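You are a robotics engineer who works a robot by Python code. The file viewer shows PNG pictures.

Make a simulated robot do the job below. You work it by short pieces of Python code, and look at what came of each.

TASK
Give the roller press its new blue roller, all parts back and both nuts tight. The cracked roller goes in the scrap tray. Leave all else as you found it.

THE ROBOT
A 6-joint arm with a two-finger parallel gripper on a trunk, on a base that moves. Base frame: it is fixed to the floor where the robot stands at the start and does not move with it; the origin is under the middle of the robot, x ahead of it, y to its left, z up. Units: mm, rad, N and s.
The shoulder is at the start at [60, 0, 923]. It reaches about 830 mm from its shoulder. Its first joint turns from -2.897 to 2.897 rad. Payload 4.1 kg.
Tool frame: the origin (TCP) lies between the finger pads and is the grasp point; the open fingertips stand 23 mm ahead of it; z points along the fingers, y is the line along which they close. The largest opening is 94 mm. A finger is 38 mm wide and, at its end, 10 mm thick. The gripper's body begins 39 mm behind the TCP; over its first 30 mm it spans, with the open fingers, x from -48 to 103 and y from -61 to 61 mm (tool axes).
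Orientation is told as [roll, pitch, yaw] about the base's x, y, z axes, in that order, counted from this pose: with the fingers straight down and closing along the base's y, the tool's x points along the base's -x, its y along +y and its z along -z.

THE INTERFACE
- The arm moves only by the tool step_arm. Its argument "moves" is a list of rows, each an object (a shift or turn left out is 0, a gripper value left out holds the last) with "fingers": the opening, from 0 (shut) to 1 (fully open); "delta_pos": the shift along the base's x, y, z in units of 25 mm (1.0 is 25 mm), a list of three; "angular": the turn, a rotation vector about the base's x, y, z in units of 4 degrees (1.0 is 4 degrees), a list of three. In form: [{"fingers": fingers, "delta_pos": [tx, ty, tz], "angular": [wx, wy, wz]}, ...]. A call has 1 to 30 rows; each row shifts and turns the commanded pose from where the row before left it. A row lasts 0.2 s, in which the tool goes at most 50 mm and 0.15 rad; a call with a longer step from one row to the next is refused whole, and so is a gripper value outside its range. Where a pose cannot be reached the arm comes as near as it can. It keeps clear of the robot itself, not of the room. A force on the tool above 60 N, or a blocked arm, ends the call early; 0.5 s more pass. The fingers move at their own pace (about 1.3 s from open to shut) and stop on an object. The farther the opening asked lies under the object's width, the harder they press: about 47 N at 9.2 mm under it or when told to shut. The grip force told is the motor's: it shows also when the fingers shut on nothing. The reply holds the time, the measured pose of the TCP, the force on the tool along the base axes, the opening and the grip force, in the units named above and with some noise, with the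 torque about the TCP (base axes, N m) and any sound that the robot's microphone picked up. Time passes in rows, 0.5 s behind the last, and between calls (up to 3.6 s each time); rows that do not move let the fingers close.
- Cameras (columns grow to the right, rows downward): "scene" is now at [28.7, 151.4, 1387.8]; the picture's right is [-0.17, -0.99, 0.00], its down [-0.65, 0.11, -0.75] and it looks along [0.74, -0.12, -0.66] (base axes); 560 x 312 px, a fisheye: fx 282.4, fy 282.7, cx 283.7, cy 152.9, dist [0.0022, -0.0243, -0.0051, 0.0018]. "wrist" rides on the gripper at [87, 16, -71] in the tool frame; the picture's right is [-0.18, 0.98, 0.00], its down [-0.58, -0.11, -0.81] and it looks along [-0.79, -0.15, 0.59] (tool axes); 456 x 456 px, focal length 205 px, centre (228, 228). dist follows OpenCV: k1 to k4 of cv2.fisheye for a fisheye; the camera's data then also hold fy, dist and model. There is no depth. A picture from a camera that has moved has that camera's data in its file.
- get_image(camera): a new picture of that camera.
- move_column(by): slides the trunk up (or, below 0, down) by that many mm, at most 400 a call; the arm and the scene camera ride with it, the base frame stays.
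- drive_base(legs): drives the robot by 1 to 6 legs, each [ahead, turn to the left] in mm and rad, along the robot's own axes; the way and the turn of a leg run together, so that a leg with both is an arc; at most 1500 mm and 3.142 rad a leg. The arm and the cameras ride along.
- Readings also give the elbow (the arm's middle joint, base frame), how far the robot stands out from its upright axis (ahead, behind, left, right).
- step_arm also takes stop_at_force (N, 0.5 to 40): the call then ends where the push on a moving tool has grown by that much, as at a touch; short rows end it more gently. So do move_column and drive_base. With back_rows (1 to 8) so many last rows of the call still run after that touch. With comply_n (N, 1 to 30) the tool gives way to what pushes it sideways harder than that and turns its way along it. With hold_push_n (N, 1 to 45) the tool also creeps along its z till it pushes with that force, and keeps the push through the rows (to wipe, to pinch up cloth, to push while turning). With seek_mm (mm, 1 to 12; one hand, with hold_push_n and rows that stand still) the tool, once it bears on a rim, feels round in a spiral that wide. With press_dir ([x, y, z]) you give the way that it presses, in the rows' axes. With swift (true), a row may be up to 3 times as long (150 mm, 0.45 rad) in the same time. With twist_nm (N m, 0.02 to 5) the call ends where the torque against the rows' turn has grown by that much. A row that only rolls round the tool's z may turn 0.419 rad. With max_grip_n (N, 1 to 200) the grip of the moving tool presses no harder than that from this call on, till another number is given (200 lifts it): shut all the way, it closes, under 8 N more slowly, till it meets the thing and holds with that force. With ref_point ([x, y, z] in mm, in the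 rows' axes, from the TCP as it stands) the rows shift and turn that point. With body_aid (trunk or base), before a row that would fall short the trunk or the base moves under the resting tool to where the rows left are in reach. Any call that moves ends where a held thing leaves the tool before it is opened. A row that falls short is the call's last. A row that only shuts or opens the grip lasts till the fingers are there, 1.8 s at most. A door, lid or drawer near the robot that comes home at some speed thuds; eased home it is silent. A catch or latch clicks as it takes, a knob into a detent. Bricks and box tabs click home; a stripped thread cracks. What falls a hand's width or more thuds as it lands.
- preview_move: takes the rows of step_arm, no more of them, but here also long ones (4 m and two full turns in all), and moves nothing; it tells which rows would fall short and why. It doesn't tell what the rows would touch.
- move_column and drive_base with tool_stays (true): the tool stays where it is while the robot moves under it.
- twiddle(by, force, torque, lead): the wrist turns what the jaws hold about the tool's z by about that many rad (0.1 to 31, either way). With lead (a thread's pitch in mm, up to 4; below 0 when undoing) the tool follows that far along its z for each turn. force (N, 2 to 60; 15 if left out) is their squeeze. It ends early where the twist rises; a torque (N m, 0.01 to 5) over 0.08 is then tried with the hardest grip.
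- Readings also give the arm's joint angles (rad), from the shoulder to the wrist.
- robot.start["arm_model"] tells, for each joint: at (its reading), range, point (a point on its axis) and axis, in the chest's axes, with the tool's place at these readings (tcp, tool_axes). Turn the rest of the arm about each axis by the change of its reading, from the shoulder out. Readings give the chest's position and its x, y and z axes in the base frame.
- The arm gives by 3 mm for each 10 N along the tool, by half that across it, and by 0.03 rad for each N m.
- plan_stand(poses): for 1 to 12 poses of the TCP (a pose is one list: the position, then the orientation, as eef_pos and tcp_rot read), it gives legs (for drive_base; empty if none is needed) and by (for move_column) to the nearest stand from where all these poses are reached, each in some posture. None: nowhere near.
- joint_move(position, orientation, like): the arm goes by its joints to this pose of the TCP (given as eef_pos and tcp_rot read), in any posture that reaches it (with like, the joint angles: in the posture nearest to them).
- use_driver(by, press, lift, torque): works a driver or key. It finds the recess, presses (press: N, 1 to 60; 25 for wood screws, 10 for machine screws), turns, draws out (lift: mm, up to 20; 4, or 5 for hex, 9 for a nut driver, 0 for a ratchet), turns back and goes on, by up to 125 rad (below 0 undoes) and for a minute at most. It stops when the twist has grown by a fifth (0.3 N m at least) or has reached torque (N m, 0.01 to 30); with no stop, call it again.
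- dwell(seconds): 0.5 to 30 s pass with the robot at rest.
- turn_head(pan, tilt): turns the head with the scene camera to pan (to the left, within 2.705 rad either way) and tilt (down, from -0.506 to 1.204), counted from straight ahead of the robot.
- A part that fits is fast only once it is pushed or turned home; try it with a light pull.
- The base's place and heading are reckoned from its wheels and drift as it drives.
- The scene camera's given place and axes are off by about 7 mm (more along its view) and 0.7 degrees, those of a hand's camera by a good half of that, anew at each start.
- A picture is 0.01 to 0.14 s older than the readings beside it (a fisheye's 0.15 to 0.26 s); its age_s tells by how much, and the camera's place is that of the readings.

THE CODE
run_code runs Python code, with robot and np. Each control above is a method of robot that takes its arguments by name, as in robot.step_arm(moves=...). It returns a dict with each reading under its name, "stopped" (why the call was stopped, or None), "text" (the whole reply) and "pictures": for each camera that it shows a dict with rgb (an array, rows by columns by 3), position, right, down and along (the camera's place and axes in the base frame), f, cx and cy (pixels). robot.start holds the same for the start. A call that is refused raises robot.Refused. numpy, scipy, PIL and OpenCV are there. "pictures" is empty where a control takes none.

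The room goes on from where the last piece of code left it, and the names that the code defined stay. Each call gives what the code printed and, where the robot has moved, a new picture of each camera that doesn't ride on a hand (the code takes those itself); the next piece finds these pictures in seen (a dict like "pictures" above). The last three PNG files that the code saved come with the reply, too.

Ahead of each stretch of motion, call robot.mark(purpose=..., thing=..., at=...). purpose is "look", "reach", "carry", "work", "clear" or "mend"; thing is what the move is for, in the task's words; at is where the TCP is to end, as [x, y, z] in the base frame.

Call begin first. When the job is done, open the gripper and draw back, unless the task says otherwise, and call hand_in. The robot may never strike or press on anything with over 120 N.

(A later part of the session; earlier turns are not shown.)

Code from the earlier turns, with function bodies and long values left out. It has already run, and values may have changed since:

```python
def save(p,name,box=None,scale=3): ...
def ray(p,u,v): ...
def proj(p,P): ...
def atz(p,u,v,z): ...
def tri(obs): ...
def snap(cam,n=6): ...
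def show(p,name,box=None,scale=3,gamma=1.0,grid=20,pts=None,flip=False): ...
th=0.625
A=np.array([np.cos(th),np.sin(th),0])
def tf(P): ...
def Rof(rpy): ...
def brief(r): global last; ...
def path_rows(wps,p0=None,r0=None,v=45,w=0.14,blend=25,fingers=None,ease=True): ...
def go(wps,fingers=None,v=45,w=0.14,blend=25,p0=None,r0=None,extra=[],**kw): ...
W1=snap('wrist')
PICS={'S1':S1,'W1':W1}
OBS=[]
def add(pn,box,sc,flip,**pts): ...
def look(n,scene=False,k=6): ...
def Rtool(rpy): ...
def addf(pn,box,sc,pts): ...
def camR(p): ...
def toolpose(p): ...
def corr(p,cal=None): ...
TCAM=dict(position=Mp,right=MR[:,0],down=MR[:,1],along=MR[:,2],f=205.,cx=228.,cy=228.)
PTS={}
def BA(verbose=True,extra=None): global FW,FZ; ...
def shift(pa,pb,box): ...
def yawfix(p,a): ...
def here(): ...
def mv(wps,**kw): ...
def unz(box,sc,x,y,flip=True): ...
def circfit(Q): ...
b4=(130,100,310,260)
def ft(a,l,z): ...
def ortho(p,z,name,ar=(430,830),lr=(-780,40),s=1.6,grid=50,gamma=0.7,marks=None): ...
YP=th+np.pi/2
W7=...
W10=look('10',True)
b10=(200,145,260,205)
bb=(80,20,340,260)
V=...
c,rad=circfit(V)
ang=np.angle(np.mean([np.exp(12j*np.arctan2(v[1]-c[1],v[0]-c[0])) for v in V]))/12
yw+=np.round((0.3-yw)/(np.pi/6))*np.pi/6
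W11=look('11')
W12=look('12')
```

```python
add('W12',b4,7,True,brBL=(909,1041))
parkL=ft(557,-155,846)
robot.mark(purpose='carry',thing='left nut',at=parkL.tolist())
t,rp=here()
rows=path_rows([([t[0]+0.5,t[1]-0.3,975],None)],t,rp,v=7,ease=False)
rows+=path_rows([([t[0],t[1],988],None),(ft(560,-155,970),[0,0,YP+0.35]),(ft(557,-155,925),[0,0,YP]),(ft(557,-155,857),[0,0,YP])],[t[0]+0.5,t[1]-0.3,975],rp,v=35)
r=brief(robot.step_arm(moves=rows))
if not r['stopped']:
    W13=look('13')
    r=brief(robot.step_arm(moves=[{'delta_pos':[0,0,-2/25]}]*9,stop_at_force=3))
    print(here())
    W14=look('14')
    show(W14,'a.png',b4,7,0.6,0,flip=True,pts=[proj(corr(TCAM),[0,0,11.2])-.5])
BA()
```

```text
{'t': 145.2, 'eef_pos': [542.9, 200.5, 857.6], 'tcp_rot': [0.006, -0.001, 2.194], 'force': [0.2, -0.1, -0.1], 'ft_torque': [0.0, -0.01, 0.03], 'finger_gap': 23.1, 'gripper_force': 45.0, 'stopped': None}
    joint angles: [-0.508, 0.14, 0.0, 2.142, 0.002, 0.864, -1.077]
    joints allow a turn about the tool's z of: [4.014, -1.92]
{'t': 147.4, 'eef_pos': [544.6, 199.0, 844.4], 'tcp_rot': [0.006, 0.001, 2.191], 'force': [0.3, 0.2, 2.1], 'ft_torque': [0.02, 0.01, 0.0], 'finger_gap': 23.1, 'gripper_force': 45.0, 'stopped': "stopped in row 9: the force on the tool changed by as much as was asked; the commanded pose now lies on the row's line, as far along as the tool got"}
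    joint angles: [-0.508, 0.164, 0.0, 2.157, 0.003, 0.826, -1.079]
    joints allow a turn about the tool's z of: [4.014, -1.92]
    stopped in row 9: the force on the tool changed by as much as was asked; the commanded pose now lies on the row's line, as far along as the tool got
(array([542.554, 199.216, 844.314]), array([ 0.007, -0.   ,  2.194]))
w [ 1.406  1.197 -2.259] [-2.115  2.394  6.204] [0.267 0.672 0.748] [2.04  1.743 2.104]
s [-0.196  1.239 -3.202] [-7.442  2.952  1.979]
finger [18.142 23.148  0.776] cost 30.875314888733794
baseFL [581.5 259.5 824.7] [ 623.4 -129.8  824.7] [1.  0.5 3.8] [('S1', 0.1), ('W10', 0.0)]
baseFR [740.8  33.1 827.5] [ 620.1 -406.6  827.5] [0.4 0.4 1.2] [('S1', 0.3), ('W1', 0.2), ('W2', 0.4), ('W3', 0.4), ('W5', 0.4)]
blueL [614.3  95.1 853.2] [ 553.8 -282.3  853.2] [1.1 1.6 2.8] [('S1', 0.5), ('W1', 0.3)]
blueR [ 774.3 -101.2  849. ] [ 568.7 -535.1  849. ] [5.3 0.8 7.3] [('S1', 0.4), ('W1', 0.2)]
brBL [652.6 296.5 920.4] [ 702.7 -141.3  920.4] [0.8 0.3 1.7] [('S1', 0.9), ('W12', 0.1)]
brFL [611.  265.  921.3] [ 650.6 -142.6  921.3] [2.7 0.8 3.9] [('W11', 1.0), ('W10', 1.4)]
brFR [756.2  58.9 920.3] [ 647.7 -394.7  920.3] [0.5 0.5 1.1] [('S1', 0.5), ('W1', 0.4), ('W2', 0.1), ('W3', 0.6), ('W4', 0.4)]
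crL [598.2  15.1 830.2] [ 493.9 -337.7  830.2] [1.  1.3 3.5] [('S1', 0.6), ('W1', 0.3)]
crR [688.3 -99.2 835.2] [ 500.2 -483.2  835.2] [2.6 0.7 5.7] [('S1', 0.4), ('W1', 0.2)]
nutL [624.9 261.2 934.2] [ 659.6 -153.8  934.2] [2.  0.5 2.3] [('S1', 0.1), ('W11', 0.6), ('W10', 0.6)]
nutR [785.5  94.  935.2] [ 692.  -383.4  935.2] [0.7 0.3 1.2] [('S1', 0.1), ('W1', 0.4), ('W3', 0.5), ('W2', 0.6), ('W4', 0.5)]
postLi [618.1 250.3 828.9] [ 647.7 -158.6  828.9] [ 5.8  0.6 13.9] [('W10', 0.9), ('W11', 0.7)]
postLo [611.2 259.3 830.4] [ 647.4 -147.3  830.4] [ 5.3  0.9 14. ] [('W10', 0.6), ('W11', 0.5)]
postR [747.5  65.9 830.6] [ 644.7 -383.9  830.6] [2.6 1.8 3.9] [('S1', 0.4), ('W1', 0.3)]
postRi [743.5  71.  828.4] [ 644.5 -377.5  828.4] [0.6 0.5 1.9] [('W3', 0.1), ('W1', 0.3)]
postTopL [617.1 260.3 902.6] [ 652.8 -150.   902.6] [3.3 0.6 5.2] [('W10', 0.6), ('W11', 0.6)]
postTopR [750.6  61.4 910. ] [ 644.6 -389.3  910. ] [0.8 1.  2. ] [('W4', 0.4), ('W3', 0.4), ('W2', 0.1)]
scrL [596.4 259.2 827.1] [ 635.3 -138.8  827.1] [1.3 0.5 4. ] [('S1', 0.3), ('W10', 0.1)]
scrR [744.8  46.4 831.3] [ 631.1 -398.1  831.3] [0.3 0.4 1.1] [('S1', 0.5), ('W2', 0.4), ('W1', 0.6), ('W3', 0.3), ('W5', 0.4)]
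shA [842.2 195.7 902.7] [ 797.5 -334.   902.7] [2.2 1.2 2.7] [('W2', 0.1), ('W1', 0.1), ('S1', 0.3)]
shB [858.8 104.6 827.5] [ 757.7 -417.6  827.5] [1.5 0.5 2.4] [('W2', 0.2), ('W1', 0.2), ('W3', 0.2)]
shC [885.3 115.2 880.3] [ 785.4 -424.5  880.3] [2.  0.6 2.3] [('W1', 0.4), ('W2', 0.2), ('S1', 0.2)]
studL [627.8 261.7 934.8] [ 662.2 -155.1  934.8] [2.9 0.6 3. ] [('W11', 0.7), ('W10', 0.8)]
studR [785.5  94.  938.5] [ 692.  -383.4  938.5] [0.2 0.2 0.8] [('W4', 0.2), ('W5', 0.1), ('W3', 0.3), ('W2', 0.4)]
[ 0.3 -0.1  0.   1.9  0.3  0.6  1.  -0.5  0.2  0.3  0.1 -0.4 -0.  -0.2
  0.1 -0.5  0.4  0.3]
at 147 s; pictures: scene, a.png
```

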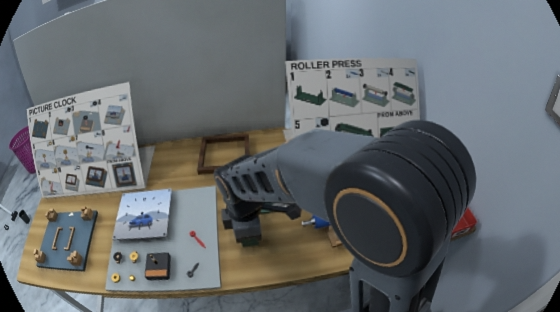

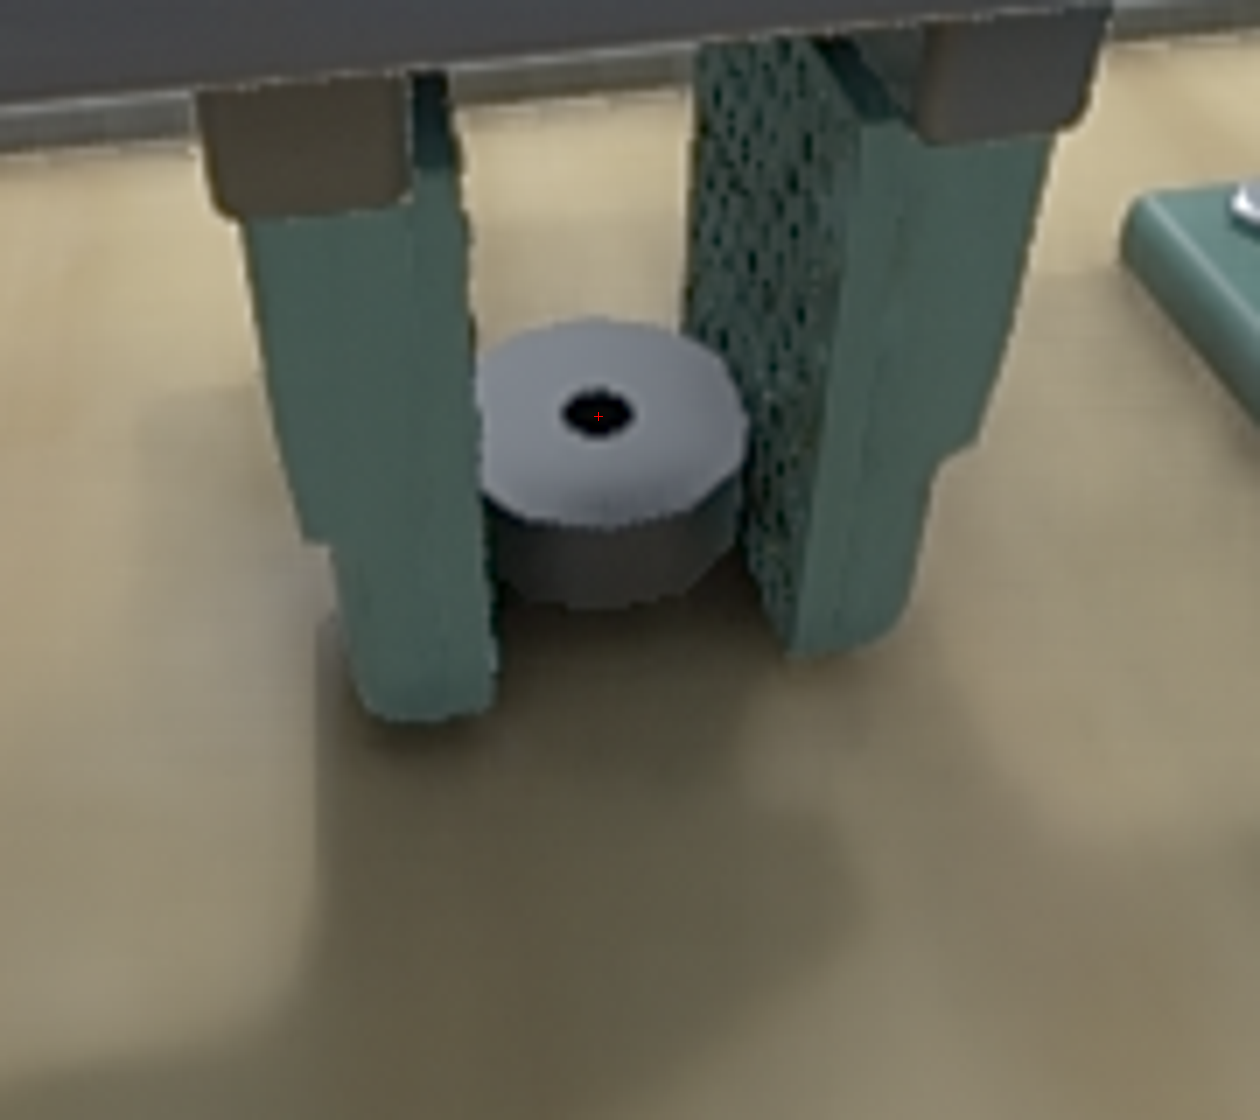

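```python
parkL,parkLrot=here()
OBS[:]=[o for o in OBS if not(o[0]=='W10' and o[1] in('studL','nutL','postTopL','postLo','postLi','brFL'))]
BA(False)
studL=np.array([624.0,261.2,938.5]);studR=PTS['studR'].copy()
C=(studL+studR)/2;YB=th-0.0135+np.pi/2
robot.mark(purpose='clear',thing='left nut',at=[float(parkL[0]),float(parkL[1]),975])
r=brief(robot.step_arm(moves=[{'fingers':0.42}]))
W15=look('15')
robot.mark(purpose='reach',thing='bridge',at=[float(C[0]),float(C[1]),945])
r=mv([([parkL[0],parkL[1],890],None),([parkL[0]+5,parkL[1],985],[0,0,YB]),([C[0],C[1],985],None),([C[0],C[1],965],None)],blend=35,extra=[{},{}])
W16=look('16',True)
show(W16,'w.png',(0,0,456,300),3,0.65,0,flip=True,pts=proj(corr(W16),[studL,C])-.5)
show(W15,'a.png',b4,4,0.6,0,flip=True,pts=[proj(corr(TCAM),[0,0,11.2])-.5])
```

```text
w [ 1.529  1.111 -1.947] [-2.337  1.888  5.274] [0.267 0.669 0.745] [2.032 1.733 2.065]
s [ 0.14   1.183 -2.678] [-7.467  2.712  1.955]
finger [18.105 23.129  0.699] cost 18.87259899914335
{'t': 148.2, 'eef_pos': [544.5, 199.0, 844.3], 'tcp_rot': [0.006, 0.003, 2.191], 'force': [-1.3, -0.1, -0.1], 'ft_torque': [0.0, 0.04, 0.0], 'finger_gap': 39.0, 'gripper_force': 0.0, 'stopped': None}
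    mean force: [-0.01, -0.1, -0.02]
    joint angles: [-0.508, 0.166, 0.0, 2.157, 0.003, 0.824, -1.079]
    joints allow a turn about the tool's z of: [4.014, -1.92]
{'t': 150.5, 'eef_pos': [706.1, 179.8, 963.1], 'tcp_rot': [-0.004, -0.004, 2.184], 'force': [0.2, 0.0, -0.3], 'ft_torque': [0.03, -0.01, -0.01], 'finger_gap': 39.0, 'gripper_force': 0.2, 'stopped': None}
    mean force: [-0.32, 0.29, -0.18]
    joint angles: [-0.147, 0.23, 0.0, 1.677, 0.003, 1.227, -1.429]
    joints allow a turn about the tool's z of: [4.363, -1.571]
   cam-tcp [704.4 179.7 963.8] [-0.005 -0.004  2.184]
at 151 s; pictures: scene, w.png, a.png
```

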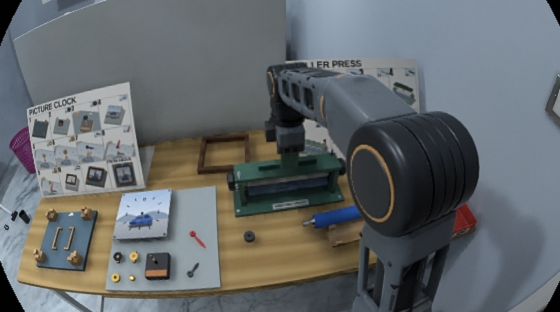

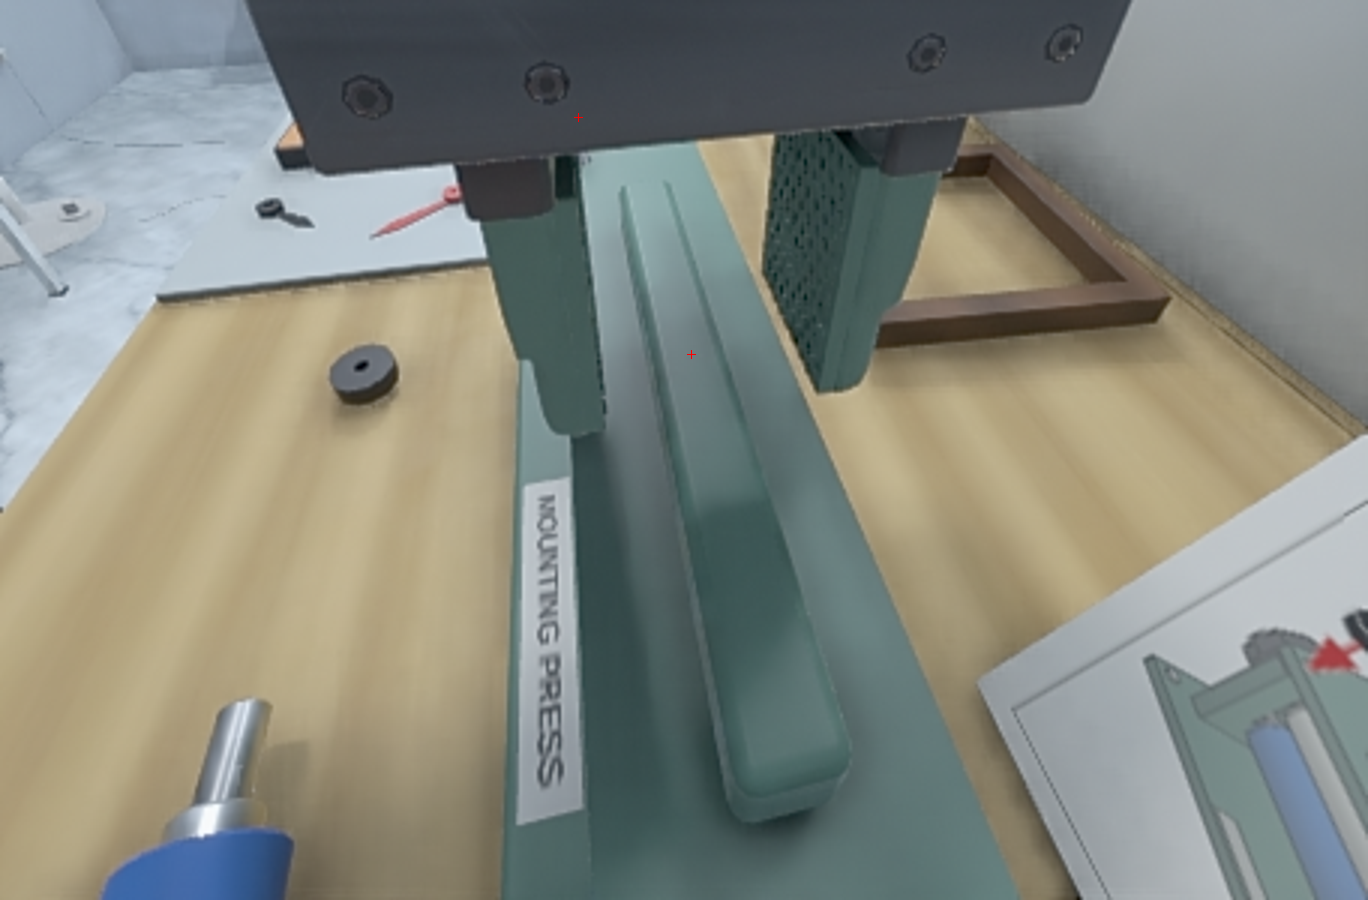

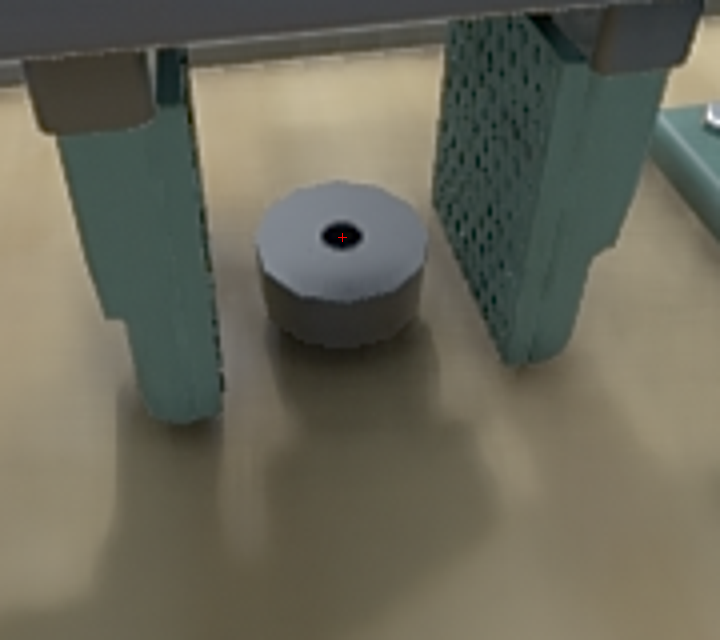

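```python
bw=(0,0,456,300)
def at(pn,box,sc,x,y,z): return tf(atz(corr(PICS[pn]),*unz(box,sc,x,y),z))
for x,y,z in[(697,145,920.3),(1019,897,920.3),(572,440,920.3),(593,897,920.3),(647,182,937),(790,785,937),(851,750,936),(722,770,934)]: print(at('W16',bw,3,x,y,z))
add('W16',bw,3,True,nutLp=(361,366))
print('nut parked',at('W16',bw,3,361,366,833.3),tf(parkL))
r=mv([([C[0],C[1],945.3],[0,0,YB])],v=12,fingers=0.3,extra=[{'fingers':0.0},{},{}])
W17=look('17');brG,brGrot=here();print(tf(brG))
show(W17,'w.png',bw,3,0.65,0,flip=True)
```

```text
[ 703.043 -149.248  920.3  ]
[ 701.296 -350.16   920.3  ]
[ 648.375 -271.076  920.3  ]
[ 647.437 -339.245  920.3  ]
[ 676.667 -197.57   937.   ]
[ 673.243 -336.862  937.   ]
[ 682.223 -335.04   936.   ]
[ 665.655 -333.234  934.   ]
nut parked [ 556.149 -155.566  833.3  ] [ 556.551 -155.89   844.314]
{'t': 152.9, 'eef_pos': [705.9, 177.4, 945.9], 'tcp_rot': [-0.004, 0.005, 2.184], 'force': [-1.1, -0.4, 1.1], 'ft_torque': [-0.03, -0.13, -0.03], 'finger_gap': 15.7, 'gripper_force': 47.1, 'stopped': None}
    mean force: [-0.3, -0.13, 0.06]
    joint angles: [-0.143, 0.244, 0.0, 1.712, -0.005, 1.183, -1.429]
    joints allow a turn about the tool's z of: [4.363, -1.571]
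   cam-tcp [706.7 177.8 947.3] [-0.003  0.004  2.185]
[ 677.139 -269.298  947.264]
at 153 s; pictures: scene, w.png
```

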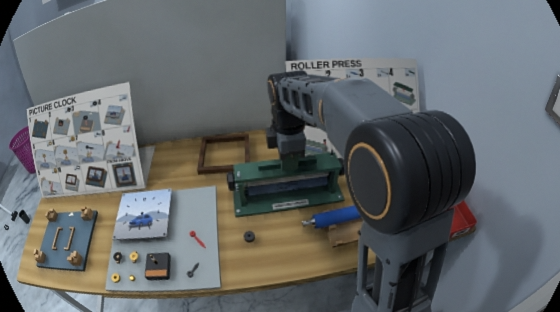

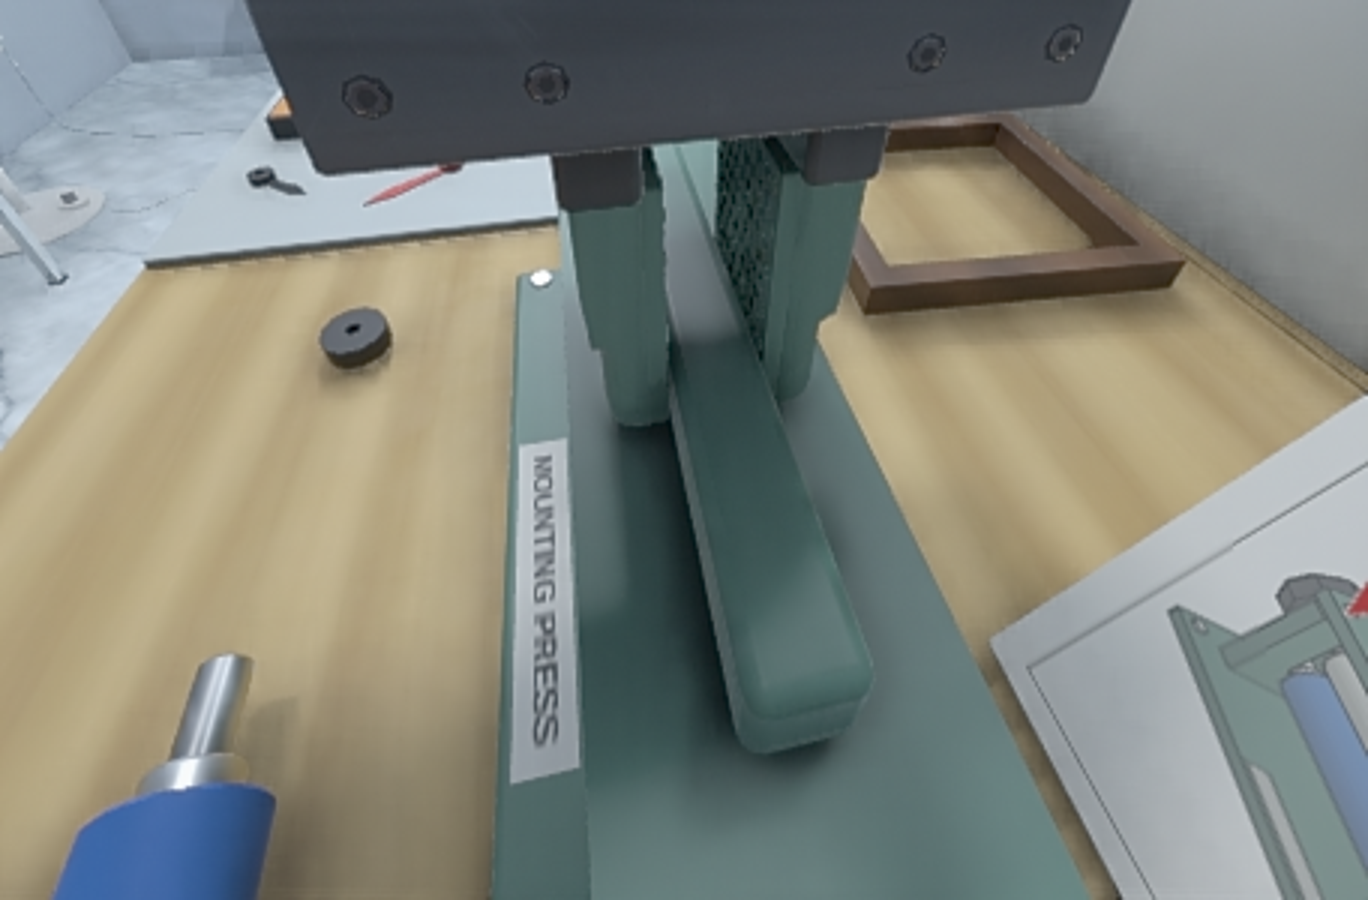

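```python
robot.mark(purpose='carry',thing='bridge',at=ft(478,-212,855).tolist())
rows=[{'delta_pos':(np.array([-0.4*A[0],-0.4*A[1],3])/25).tolist()}]*2+[{'delta_pos':[0,0,5/25]}]*8+[{},{}]
r=brief(robot.step_arm(moves=rows,stop_at_force=20))
print(here())
W18=look('18',True)
show(W18,'w.png',bw,3,0.65,0,flip=True)
show(PICS['S18'],'a.png',(215,125,365,225),9,0.65,0)
```

```text
{'t': 155.5, 'eef_pos': [707.9, 175.7, 992.8], 'tcp_rot': [-0.006, 0.005, 2.184], 'force': [0.1, -0.5, -4.7], 'ft_torque': [0.02, 0.01, -0.01], 'finger_gap': 15.7, 'gripper_force': 47.1, 'stopped': None}
    mean force: [0.38, 0.32, -4.18]
    joint angles: [-0.143, 0.209, 0.0, 1.618, -0.005, 1.311, -1.429]
    joints allow a turn about the tool's z of: [4.363, -1.571]
(array([706.005, 176.557, 992.173]), array([-0.004,  0.005,  2.185]))
at 156 s; pictures: scene, w.png, a.png
```

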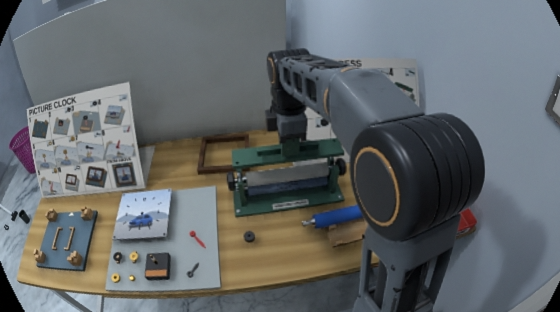

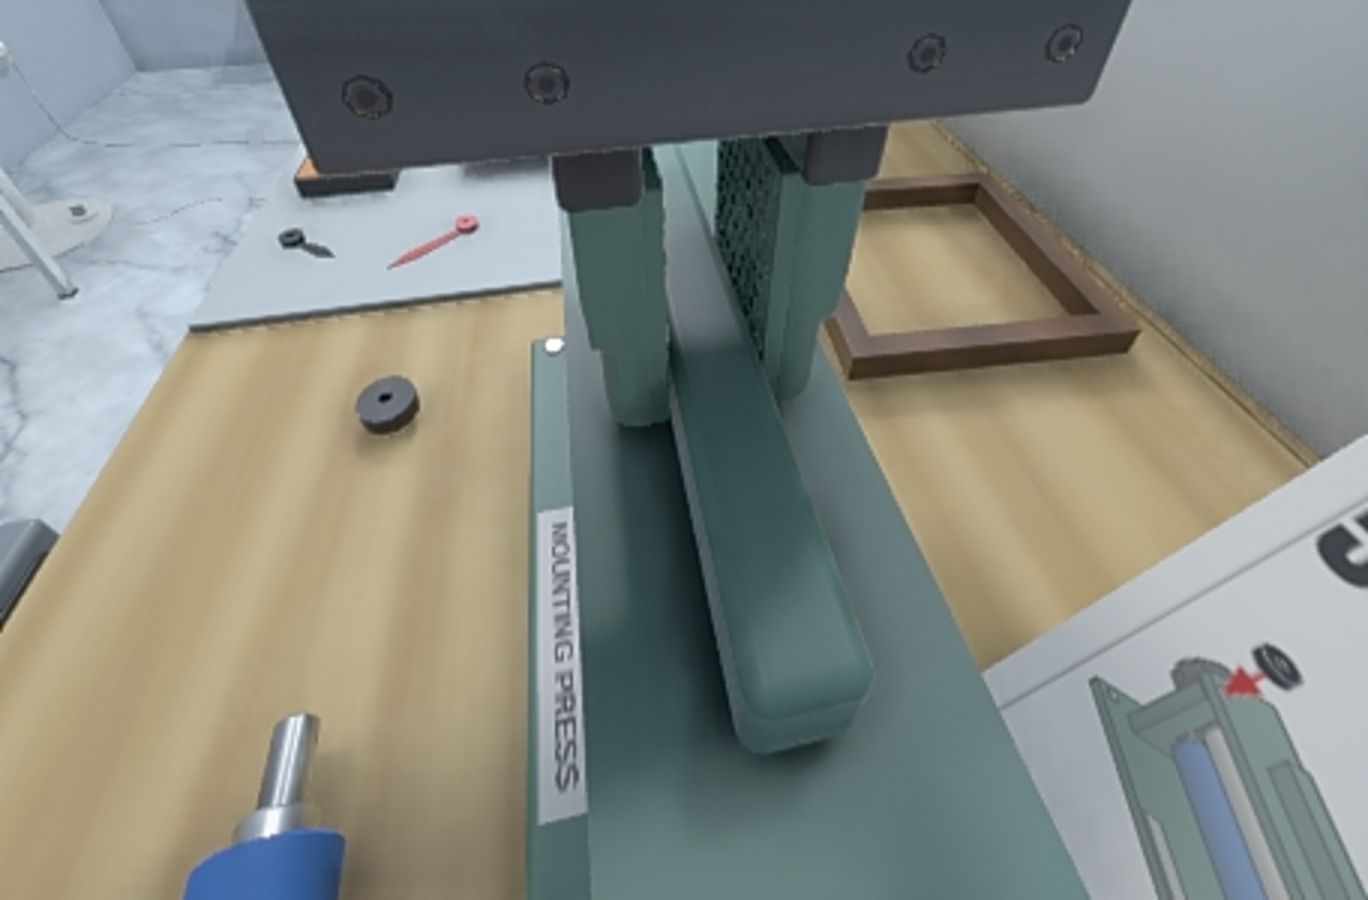

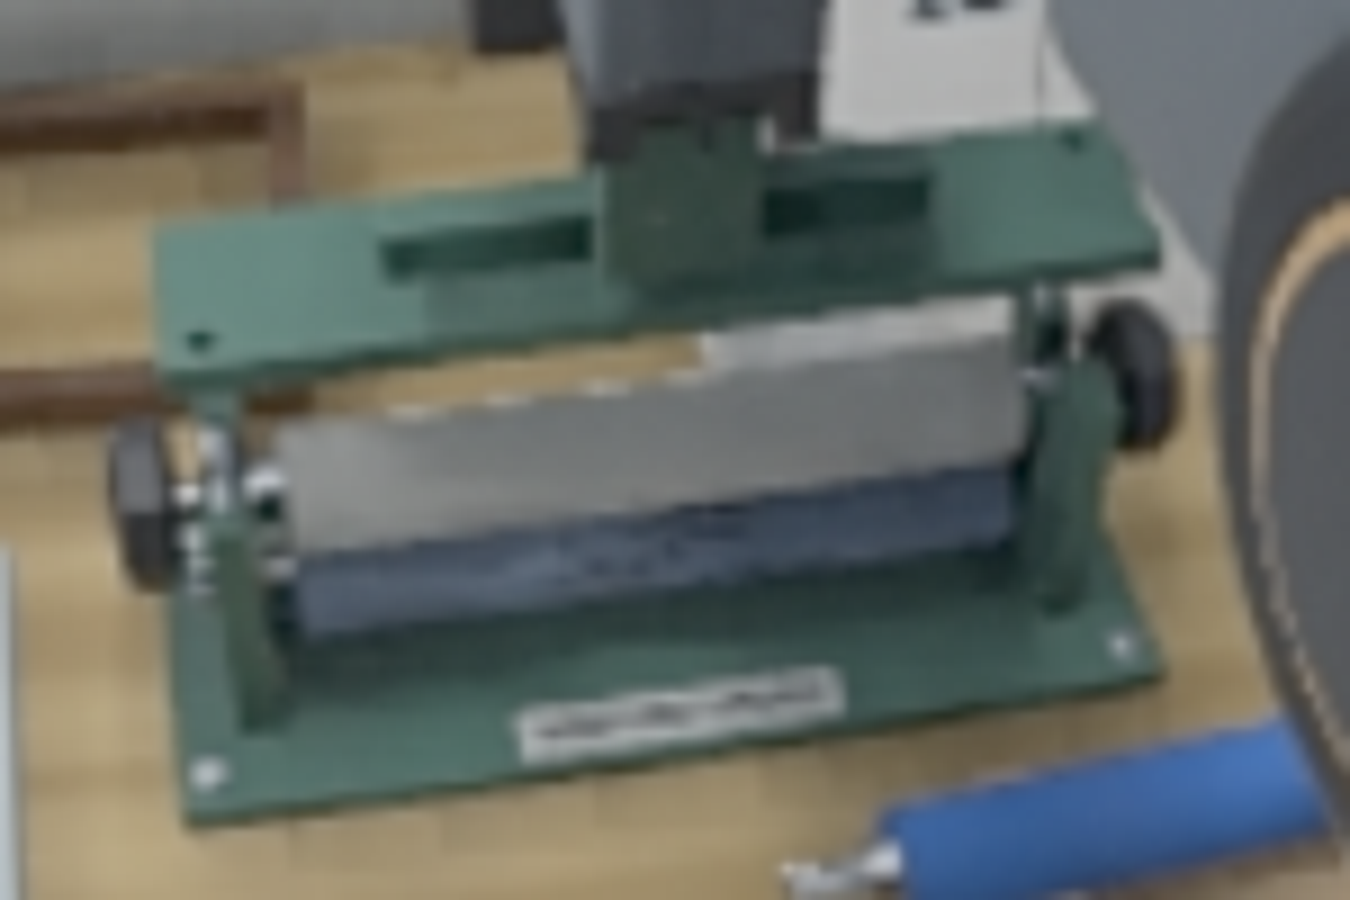

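```python
b7=(0,0,456,320);b1=(125,65,315,245)
add('W7',b7,3,True,blueR=(50,650))
add('W16',bw,3,True,blueL=(246,709),matc=(158,297));add('W17',bw,3,True,blueL=(226,664),matc=(145,262),nutLp=(352,328),scrL=(541,277));add('W18',bw,3,True,blueL=(296,722),matc=(190,328),nutLp=(385,398),scrL=(554,345))
add('W12',b4,7,True,matc=(635,140))
BA(False)
for n in('blueL','blueR','matc','nutLp','scrL','scrR','crL','crR'):print(n,tf(PTS[n]))
for nm,x,y,z in[('FL front',360,1088,837),('FL back',362,1043,837),('ML front',405,862,837),('ML back',408,829,837),('ML foot',405,886,826),('FR front',960,1152,837),('FR back',960,1107,837),('MR front',940,913,837),('MR foot',940,938,826),('MR back',940,880,837),('BL back',445,660,837)]: print(nm,at('W1',b1,7,x,y,z))
show(W1,'a.png',(160,70,280,130),11,0.9,0,flip=True)
show(W7,'b.png',(300,80,456,290),6,0.8,0,flip=True)
for x,y in[(0,625),(100,470),(187,336)]: print('edge',at('W18',bw,3,x,y,819))
```

```text
w [ 1.444  0.841 -2.384] [-4.693  3.072  4.294] [0.24  0.657 0.692] [1.776 1.39  1.93 ]
s [-2.312  2.919 -2.528] [-4.043  5.51   5.724]
finger [18.228 23.128  0.759] cost 32.707801167320895
blueL [ 558.324 -280.203  846.242]
blueR [ 572.132 -535.732  845.194]
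matc [442.609 -80.348 825.919]
nutLp [ 559.595 -161.751  840.246]
scrL [ 633.82  -138.169  833.402]
scrR [ 631.321 -398.19   831.91 ]
crL [ 495.37  -337.088  827.609]
crR [ 502.549 -484.155  830.642]
FL front [ 493.584 -351.901  837.   ]
FL back [ 501.546 -349.955  837.   ]
ML front [ 538.795 -348.973  837.   ]
ML back [ 546.254 -347.667  837.   ]
ML foot [ 538.679 -347.987  826.   ]
FR front [ 500.088 -470.492  837.   ]
FR back [ 507.866 -470.848  837.   ]
MR front [ 545.127 -468.246  837.   ]
MR foot [ 545.081 -469.636  826.   ]
MR back [ 552.375 -468.499  837.   ]
BL back [ 590.138 -345.592  837.   ]
edge [ 433.55  -220.026  819.   ]
edge [ 435.28  -159.048  819.   ]
edge [437.824 -79.651 819.   ]
at 156 s; pictures: a.png, b.png
```

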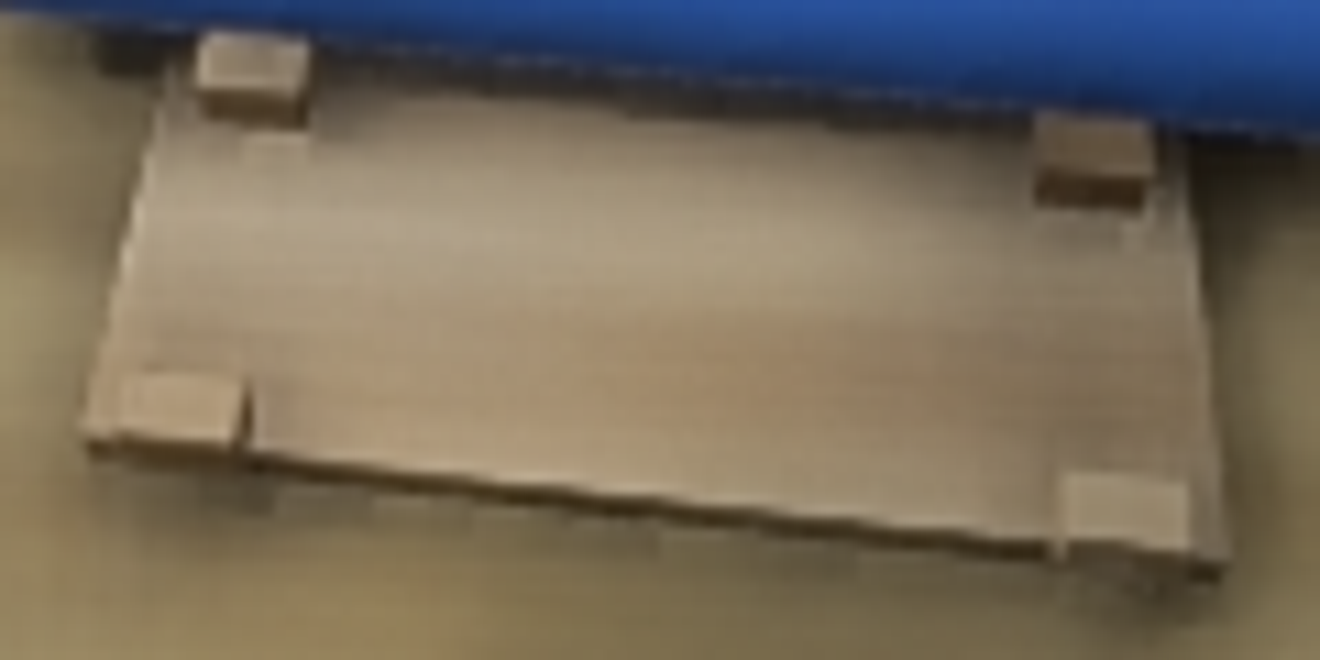

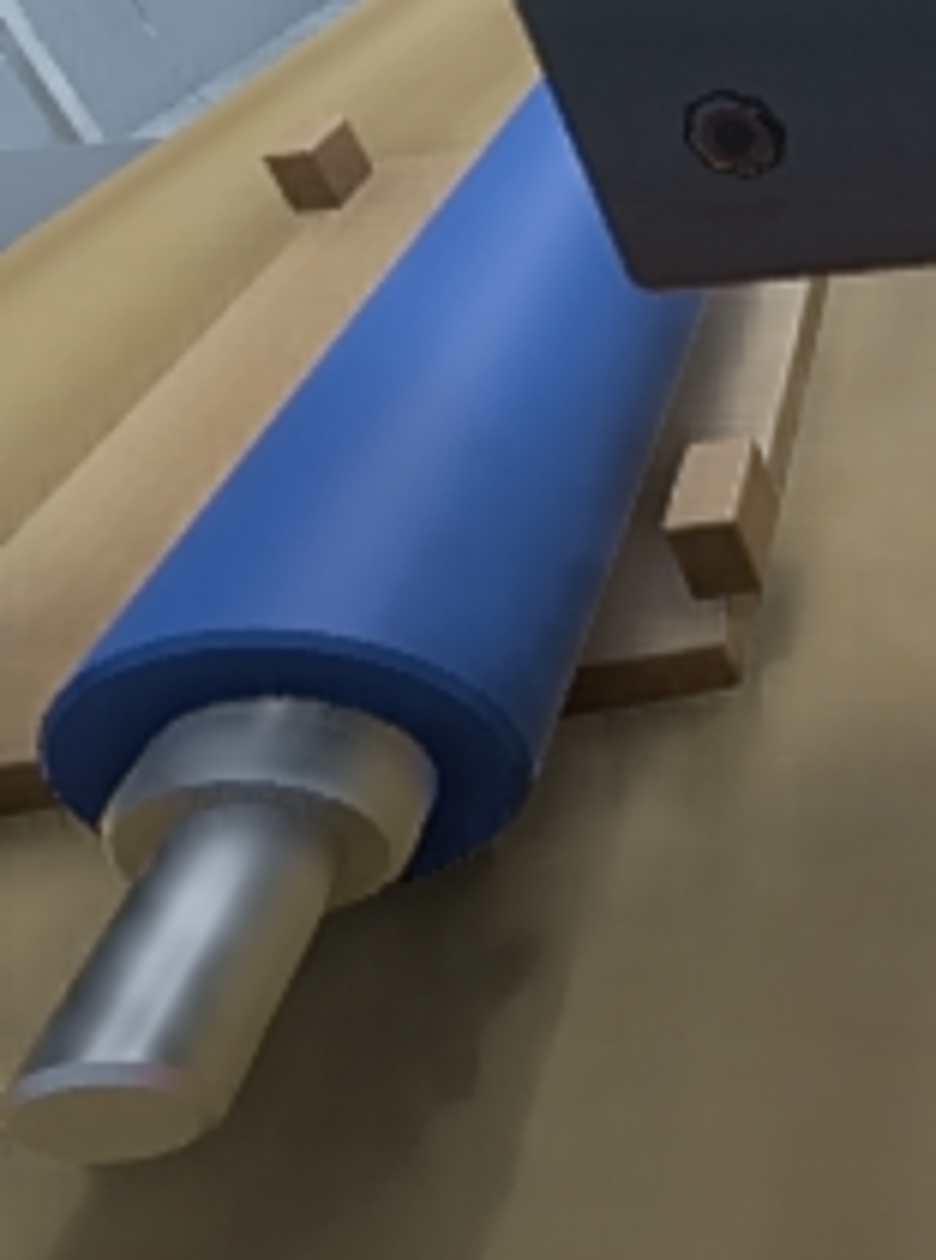

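```python
YK=YP-0.227
r=mv([(ft(560,-245,992),[-0.003,0.004,YK+0.05]),(ft(483,-219,950),[-0.003,0.004,YK]),(ft(483,-219,866),None)],blend=35,v=40,extra=[{}])
W19=look('19',True)
show(W19,'w.png',bw,3,0.65,0,flip=True)
show(PICS['S19'],'a.png',(195,190,365,300),7,0.65,0)
print(tf(here()[0]))
```

```text
{'t': 157.6, 'eef_pos': [520.0, 104.1, 865.7], 'tcp_rot': [0.004, 0.005, 1.97], 'force': [-0.1, 0.5, -5.1], 'ft_torque': [-0.01, 0.01, 0.02], 'finger_gap': 15.7, 'gripper_force': 46.7, 'stopped': None}
    joint angles: [-0.429, -0.164, 0.0, 2.45, -0.003, 0.862, -0.929]
    joints allow a turn about the tool's z of: [3.84, -2.094]
   cam-tcp [519.6 104.  865.3] [0.004 0.007 1.97 ]
[ 482.296 -219.665  865.265]
at 158 s; pictures: scene, w.png, a.png
```

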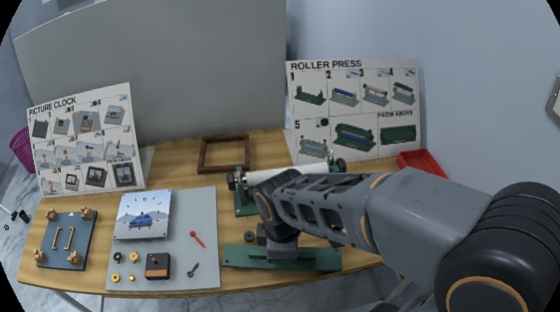

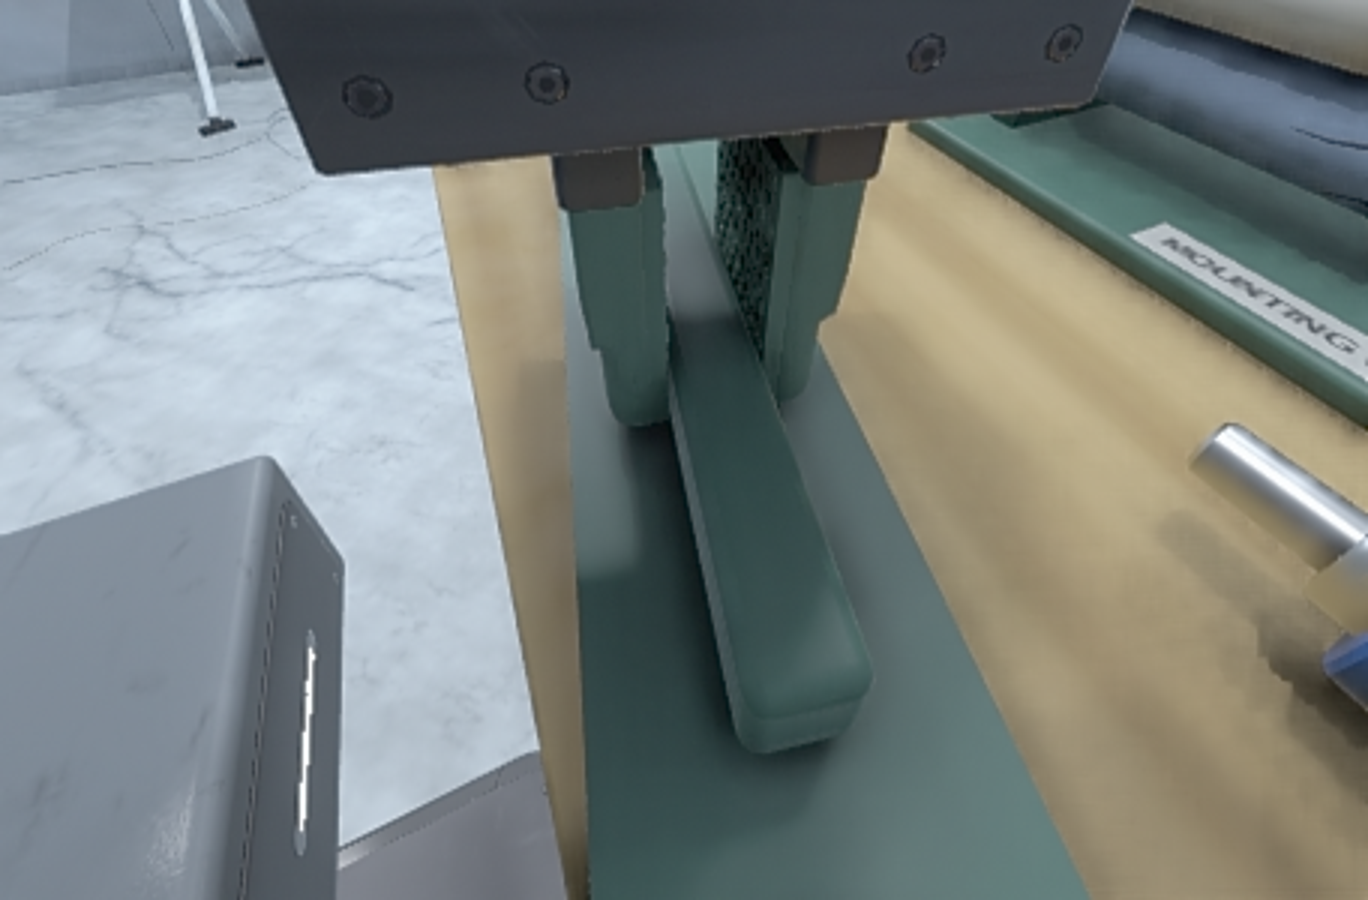

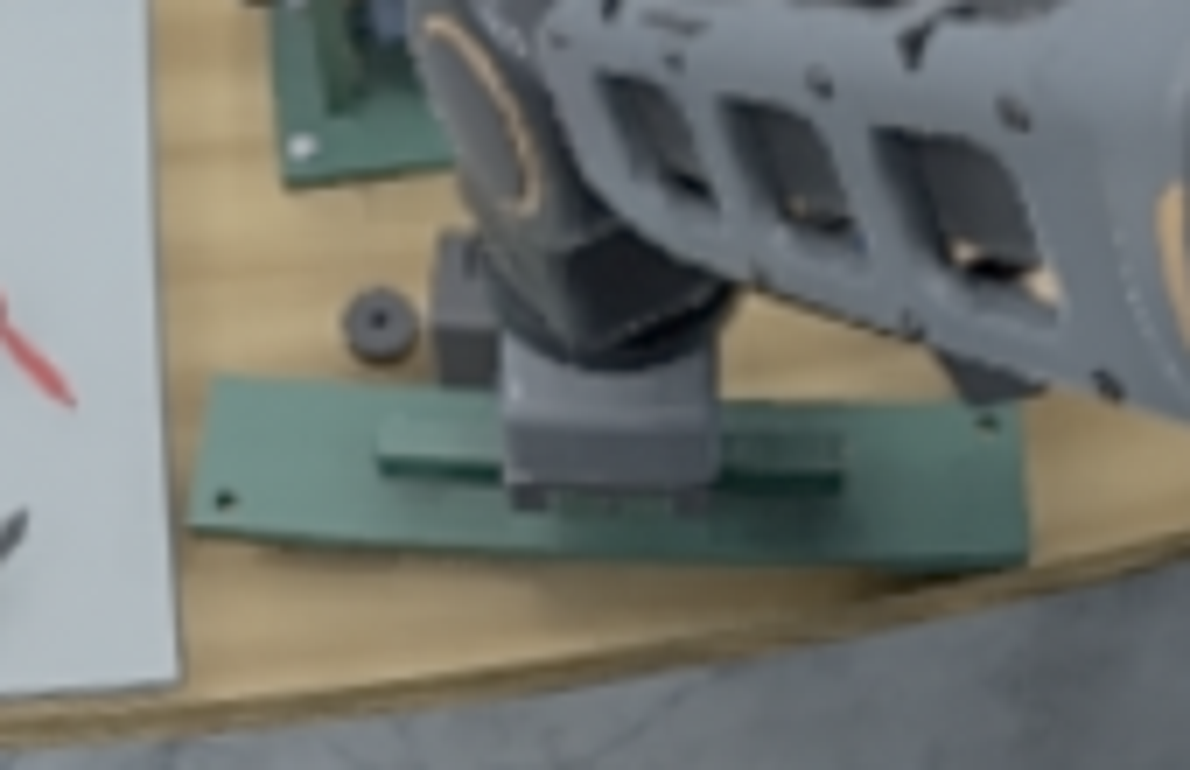

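```python
r=brief(robot.step_arm(moves=[{'delta_pos':[0,0,-2/25]}]*10,stop_at_force=5))
print(here(),tf(here()[0]))
W20=look('20',True)
show(W20,'w.png',bw,3,0.65,0,flip=True)
show(PICS['S19'],'a.png',(280,55,425,170),9,0.9,0)
```

```text
{'t': 158.5, 'eef_pos': [519.9, 103.8, 865.5], 'tcp_rot': [0.004, 0.005, 1.97], 'force': [0.3, -0.5, -3.1], 'ft_torque': [-0.01, 0.01, 0.02], 'finger_gap': 15.7, 'gripper_force': 47.0, 'stopped': "stopped in row 2: the force on the tool changed by as much as was asked; the commanded pose now lies on the row's line, as far along as the tool got"}
    joint angles: [-0.429, -0.166, 0.0, 2.45, -0.002, 0.86, -0.93]
    joints allow a turn about the tool's z of: [3.84, -2.094]
    stopped in row 2: the force on the tool changed by as much as was asked; the commanded pose now lies on the row's line, as far along as the tool got
(array([519.558, 103.808, 865.058]), array([0.004, 0.006, 1.971])) [ 482.08  -219.807  865.058]
at 159 s; pictures: scene, w.png, a.png
```

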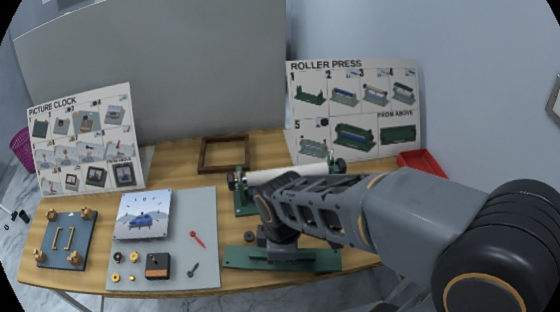

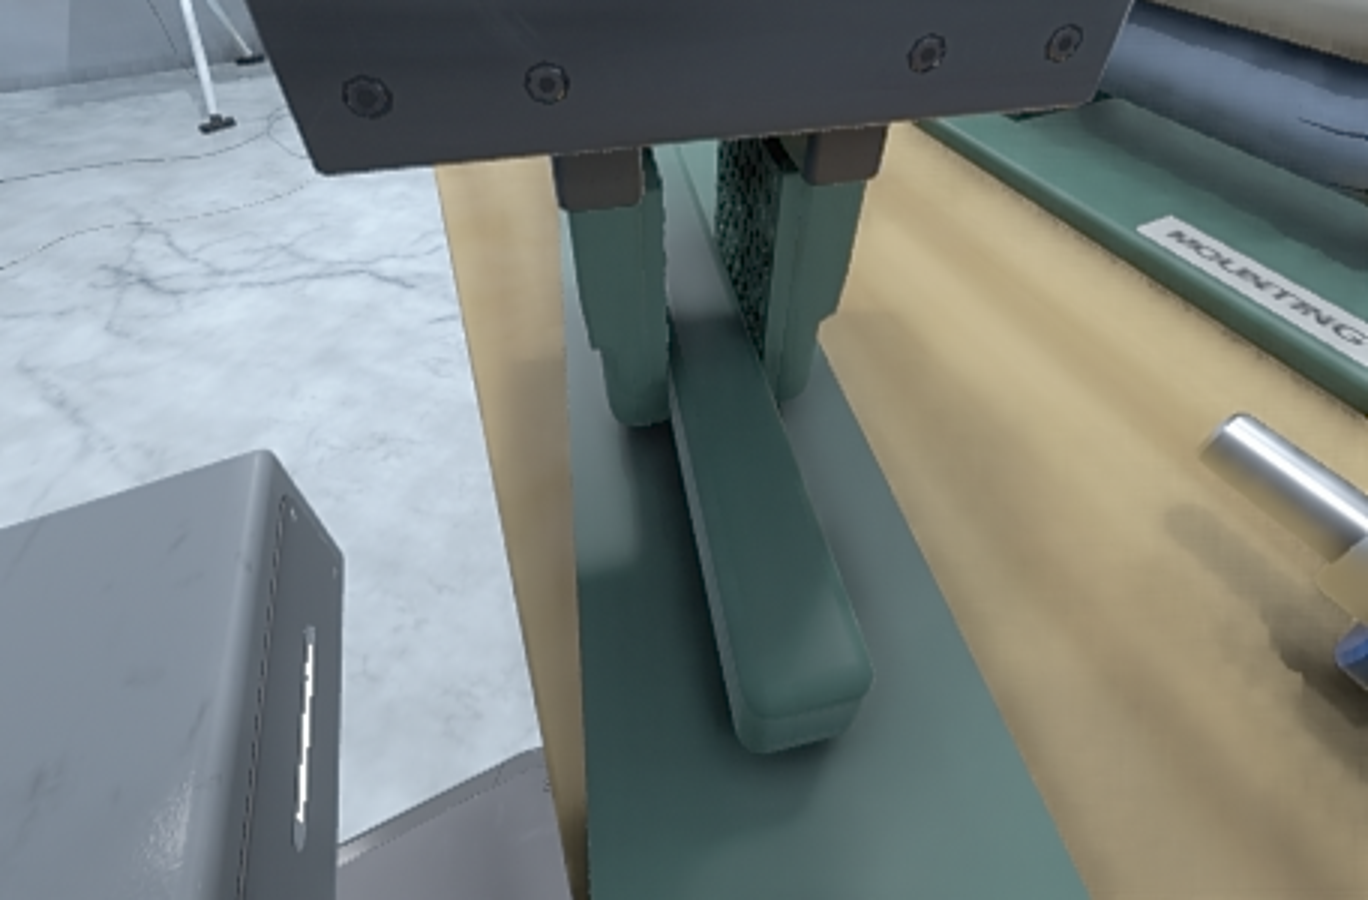

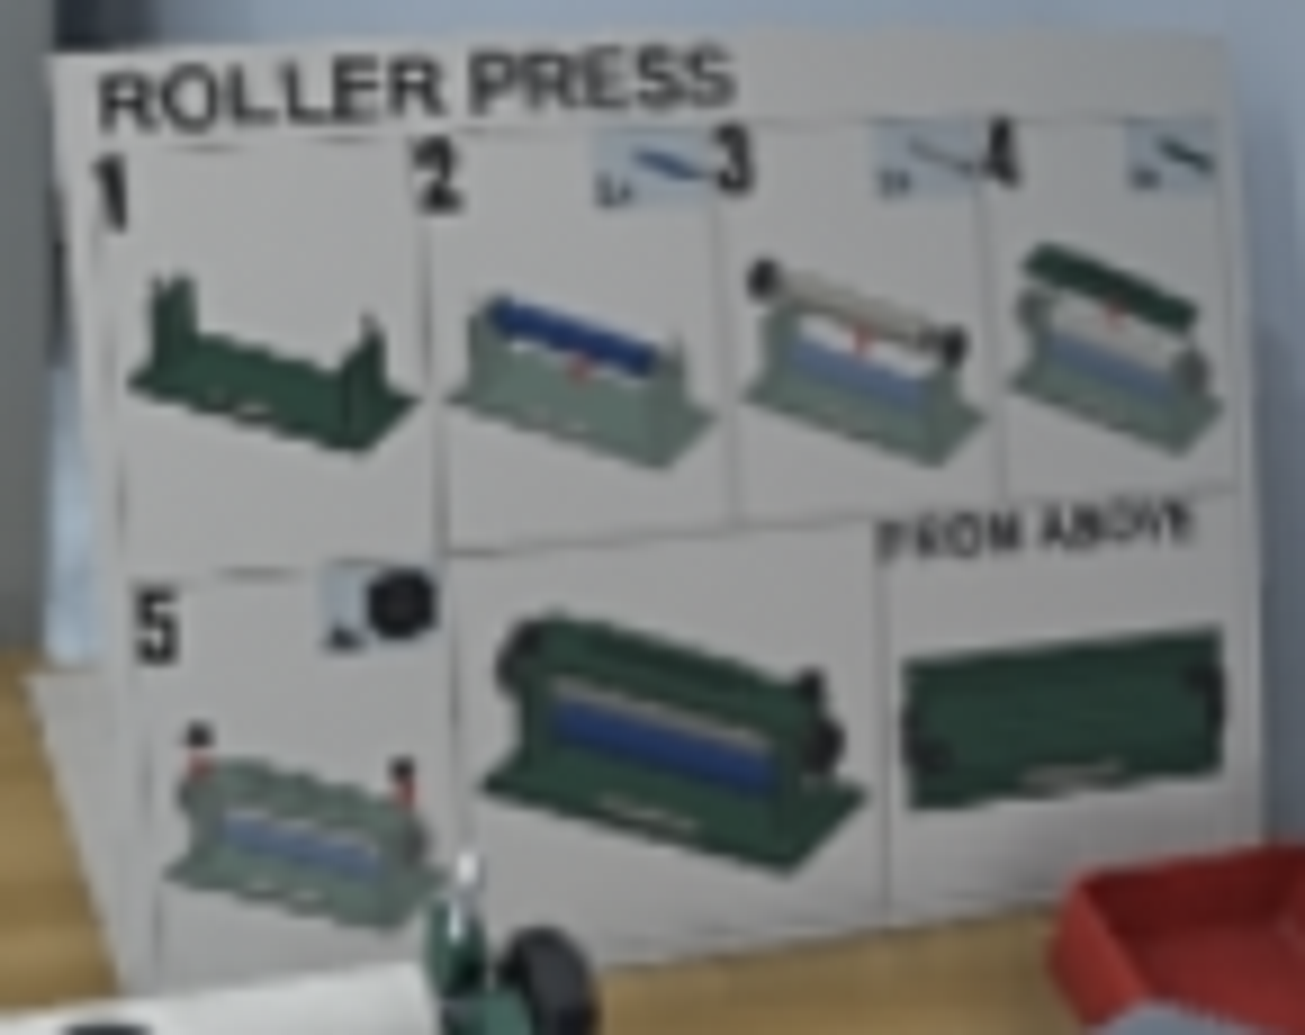

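```python
r=brief(robot.step_arm(moves=[{'delta_pos':[0,0,-0.7/25]}]*2+[{}]*4))
print(here(),tf(here()[0]))
W21=look('21',True)
show(PICS['S21'],'a.png',(205,220,355,290),9,0.6,0)
show(PICS['S21'],'b.png',(220,140,355,205),10,0.6,0)
```

```text
{'t': 159.8, 'eef_pos': [520.7, 103.2, 866.4], 'tcp_rot': [0.004, 0.006, 1.971], 'force': [-0.5, -1.6, -0.1], 'ft_torque': [-0.09, -0.02, 0.03], 'finger_gap': 15.7, 'gripper_force': 46.9, 'stopped': None}
    mean force: [-0.28, -0.03, 0.46]
    joint angles: [-0.429, -0.166, 0.0, 2.452, -0.002, 0.862, -0.929]
    joints allow a turn about the tool's z of: [3.84, -2.094]
(array([519.584, 103.977, 866.358]), array([0.004, 0.004, 1.971])) [ 482.2   -219.686  866.358]
at 160 s; pictures: scene, a.png, b.png
```

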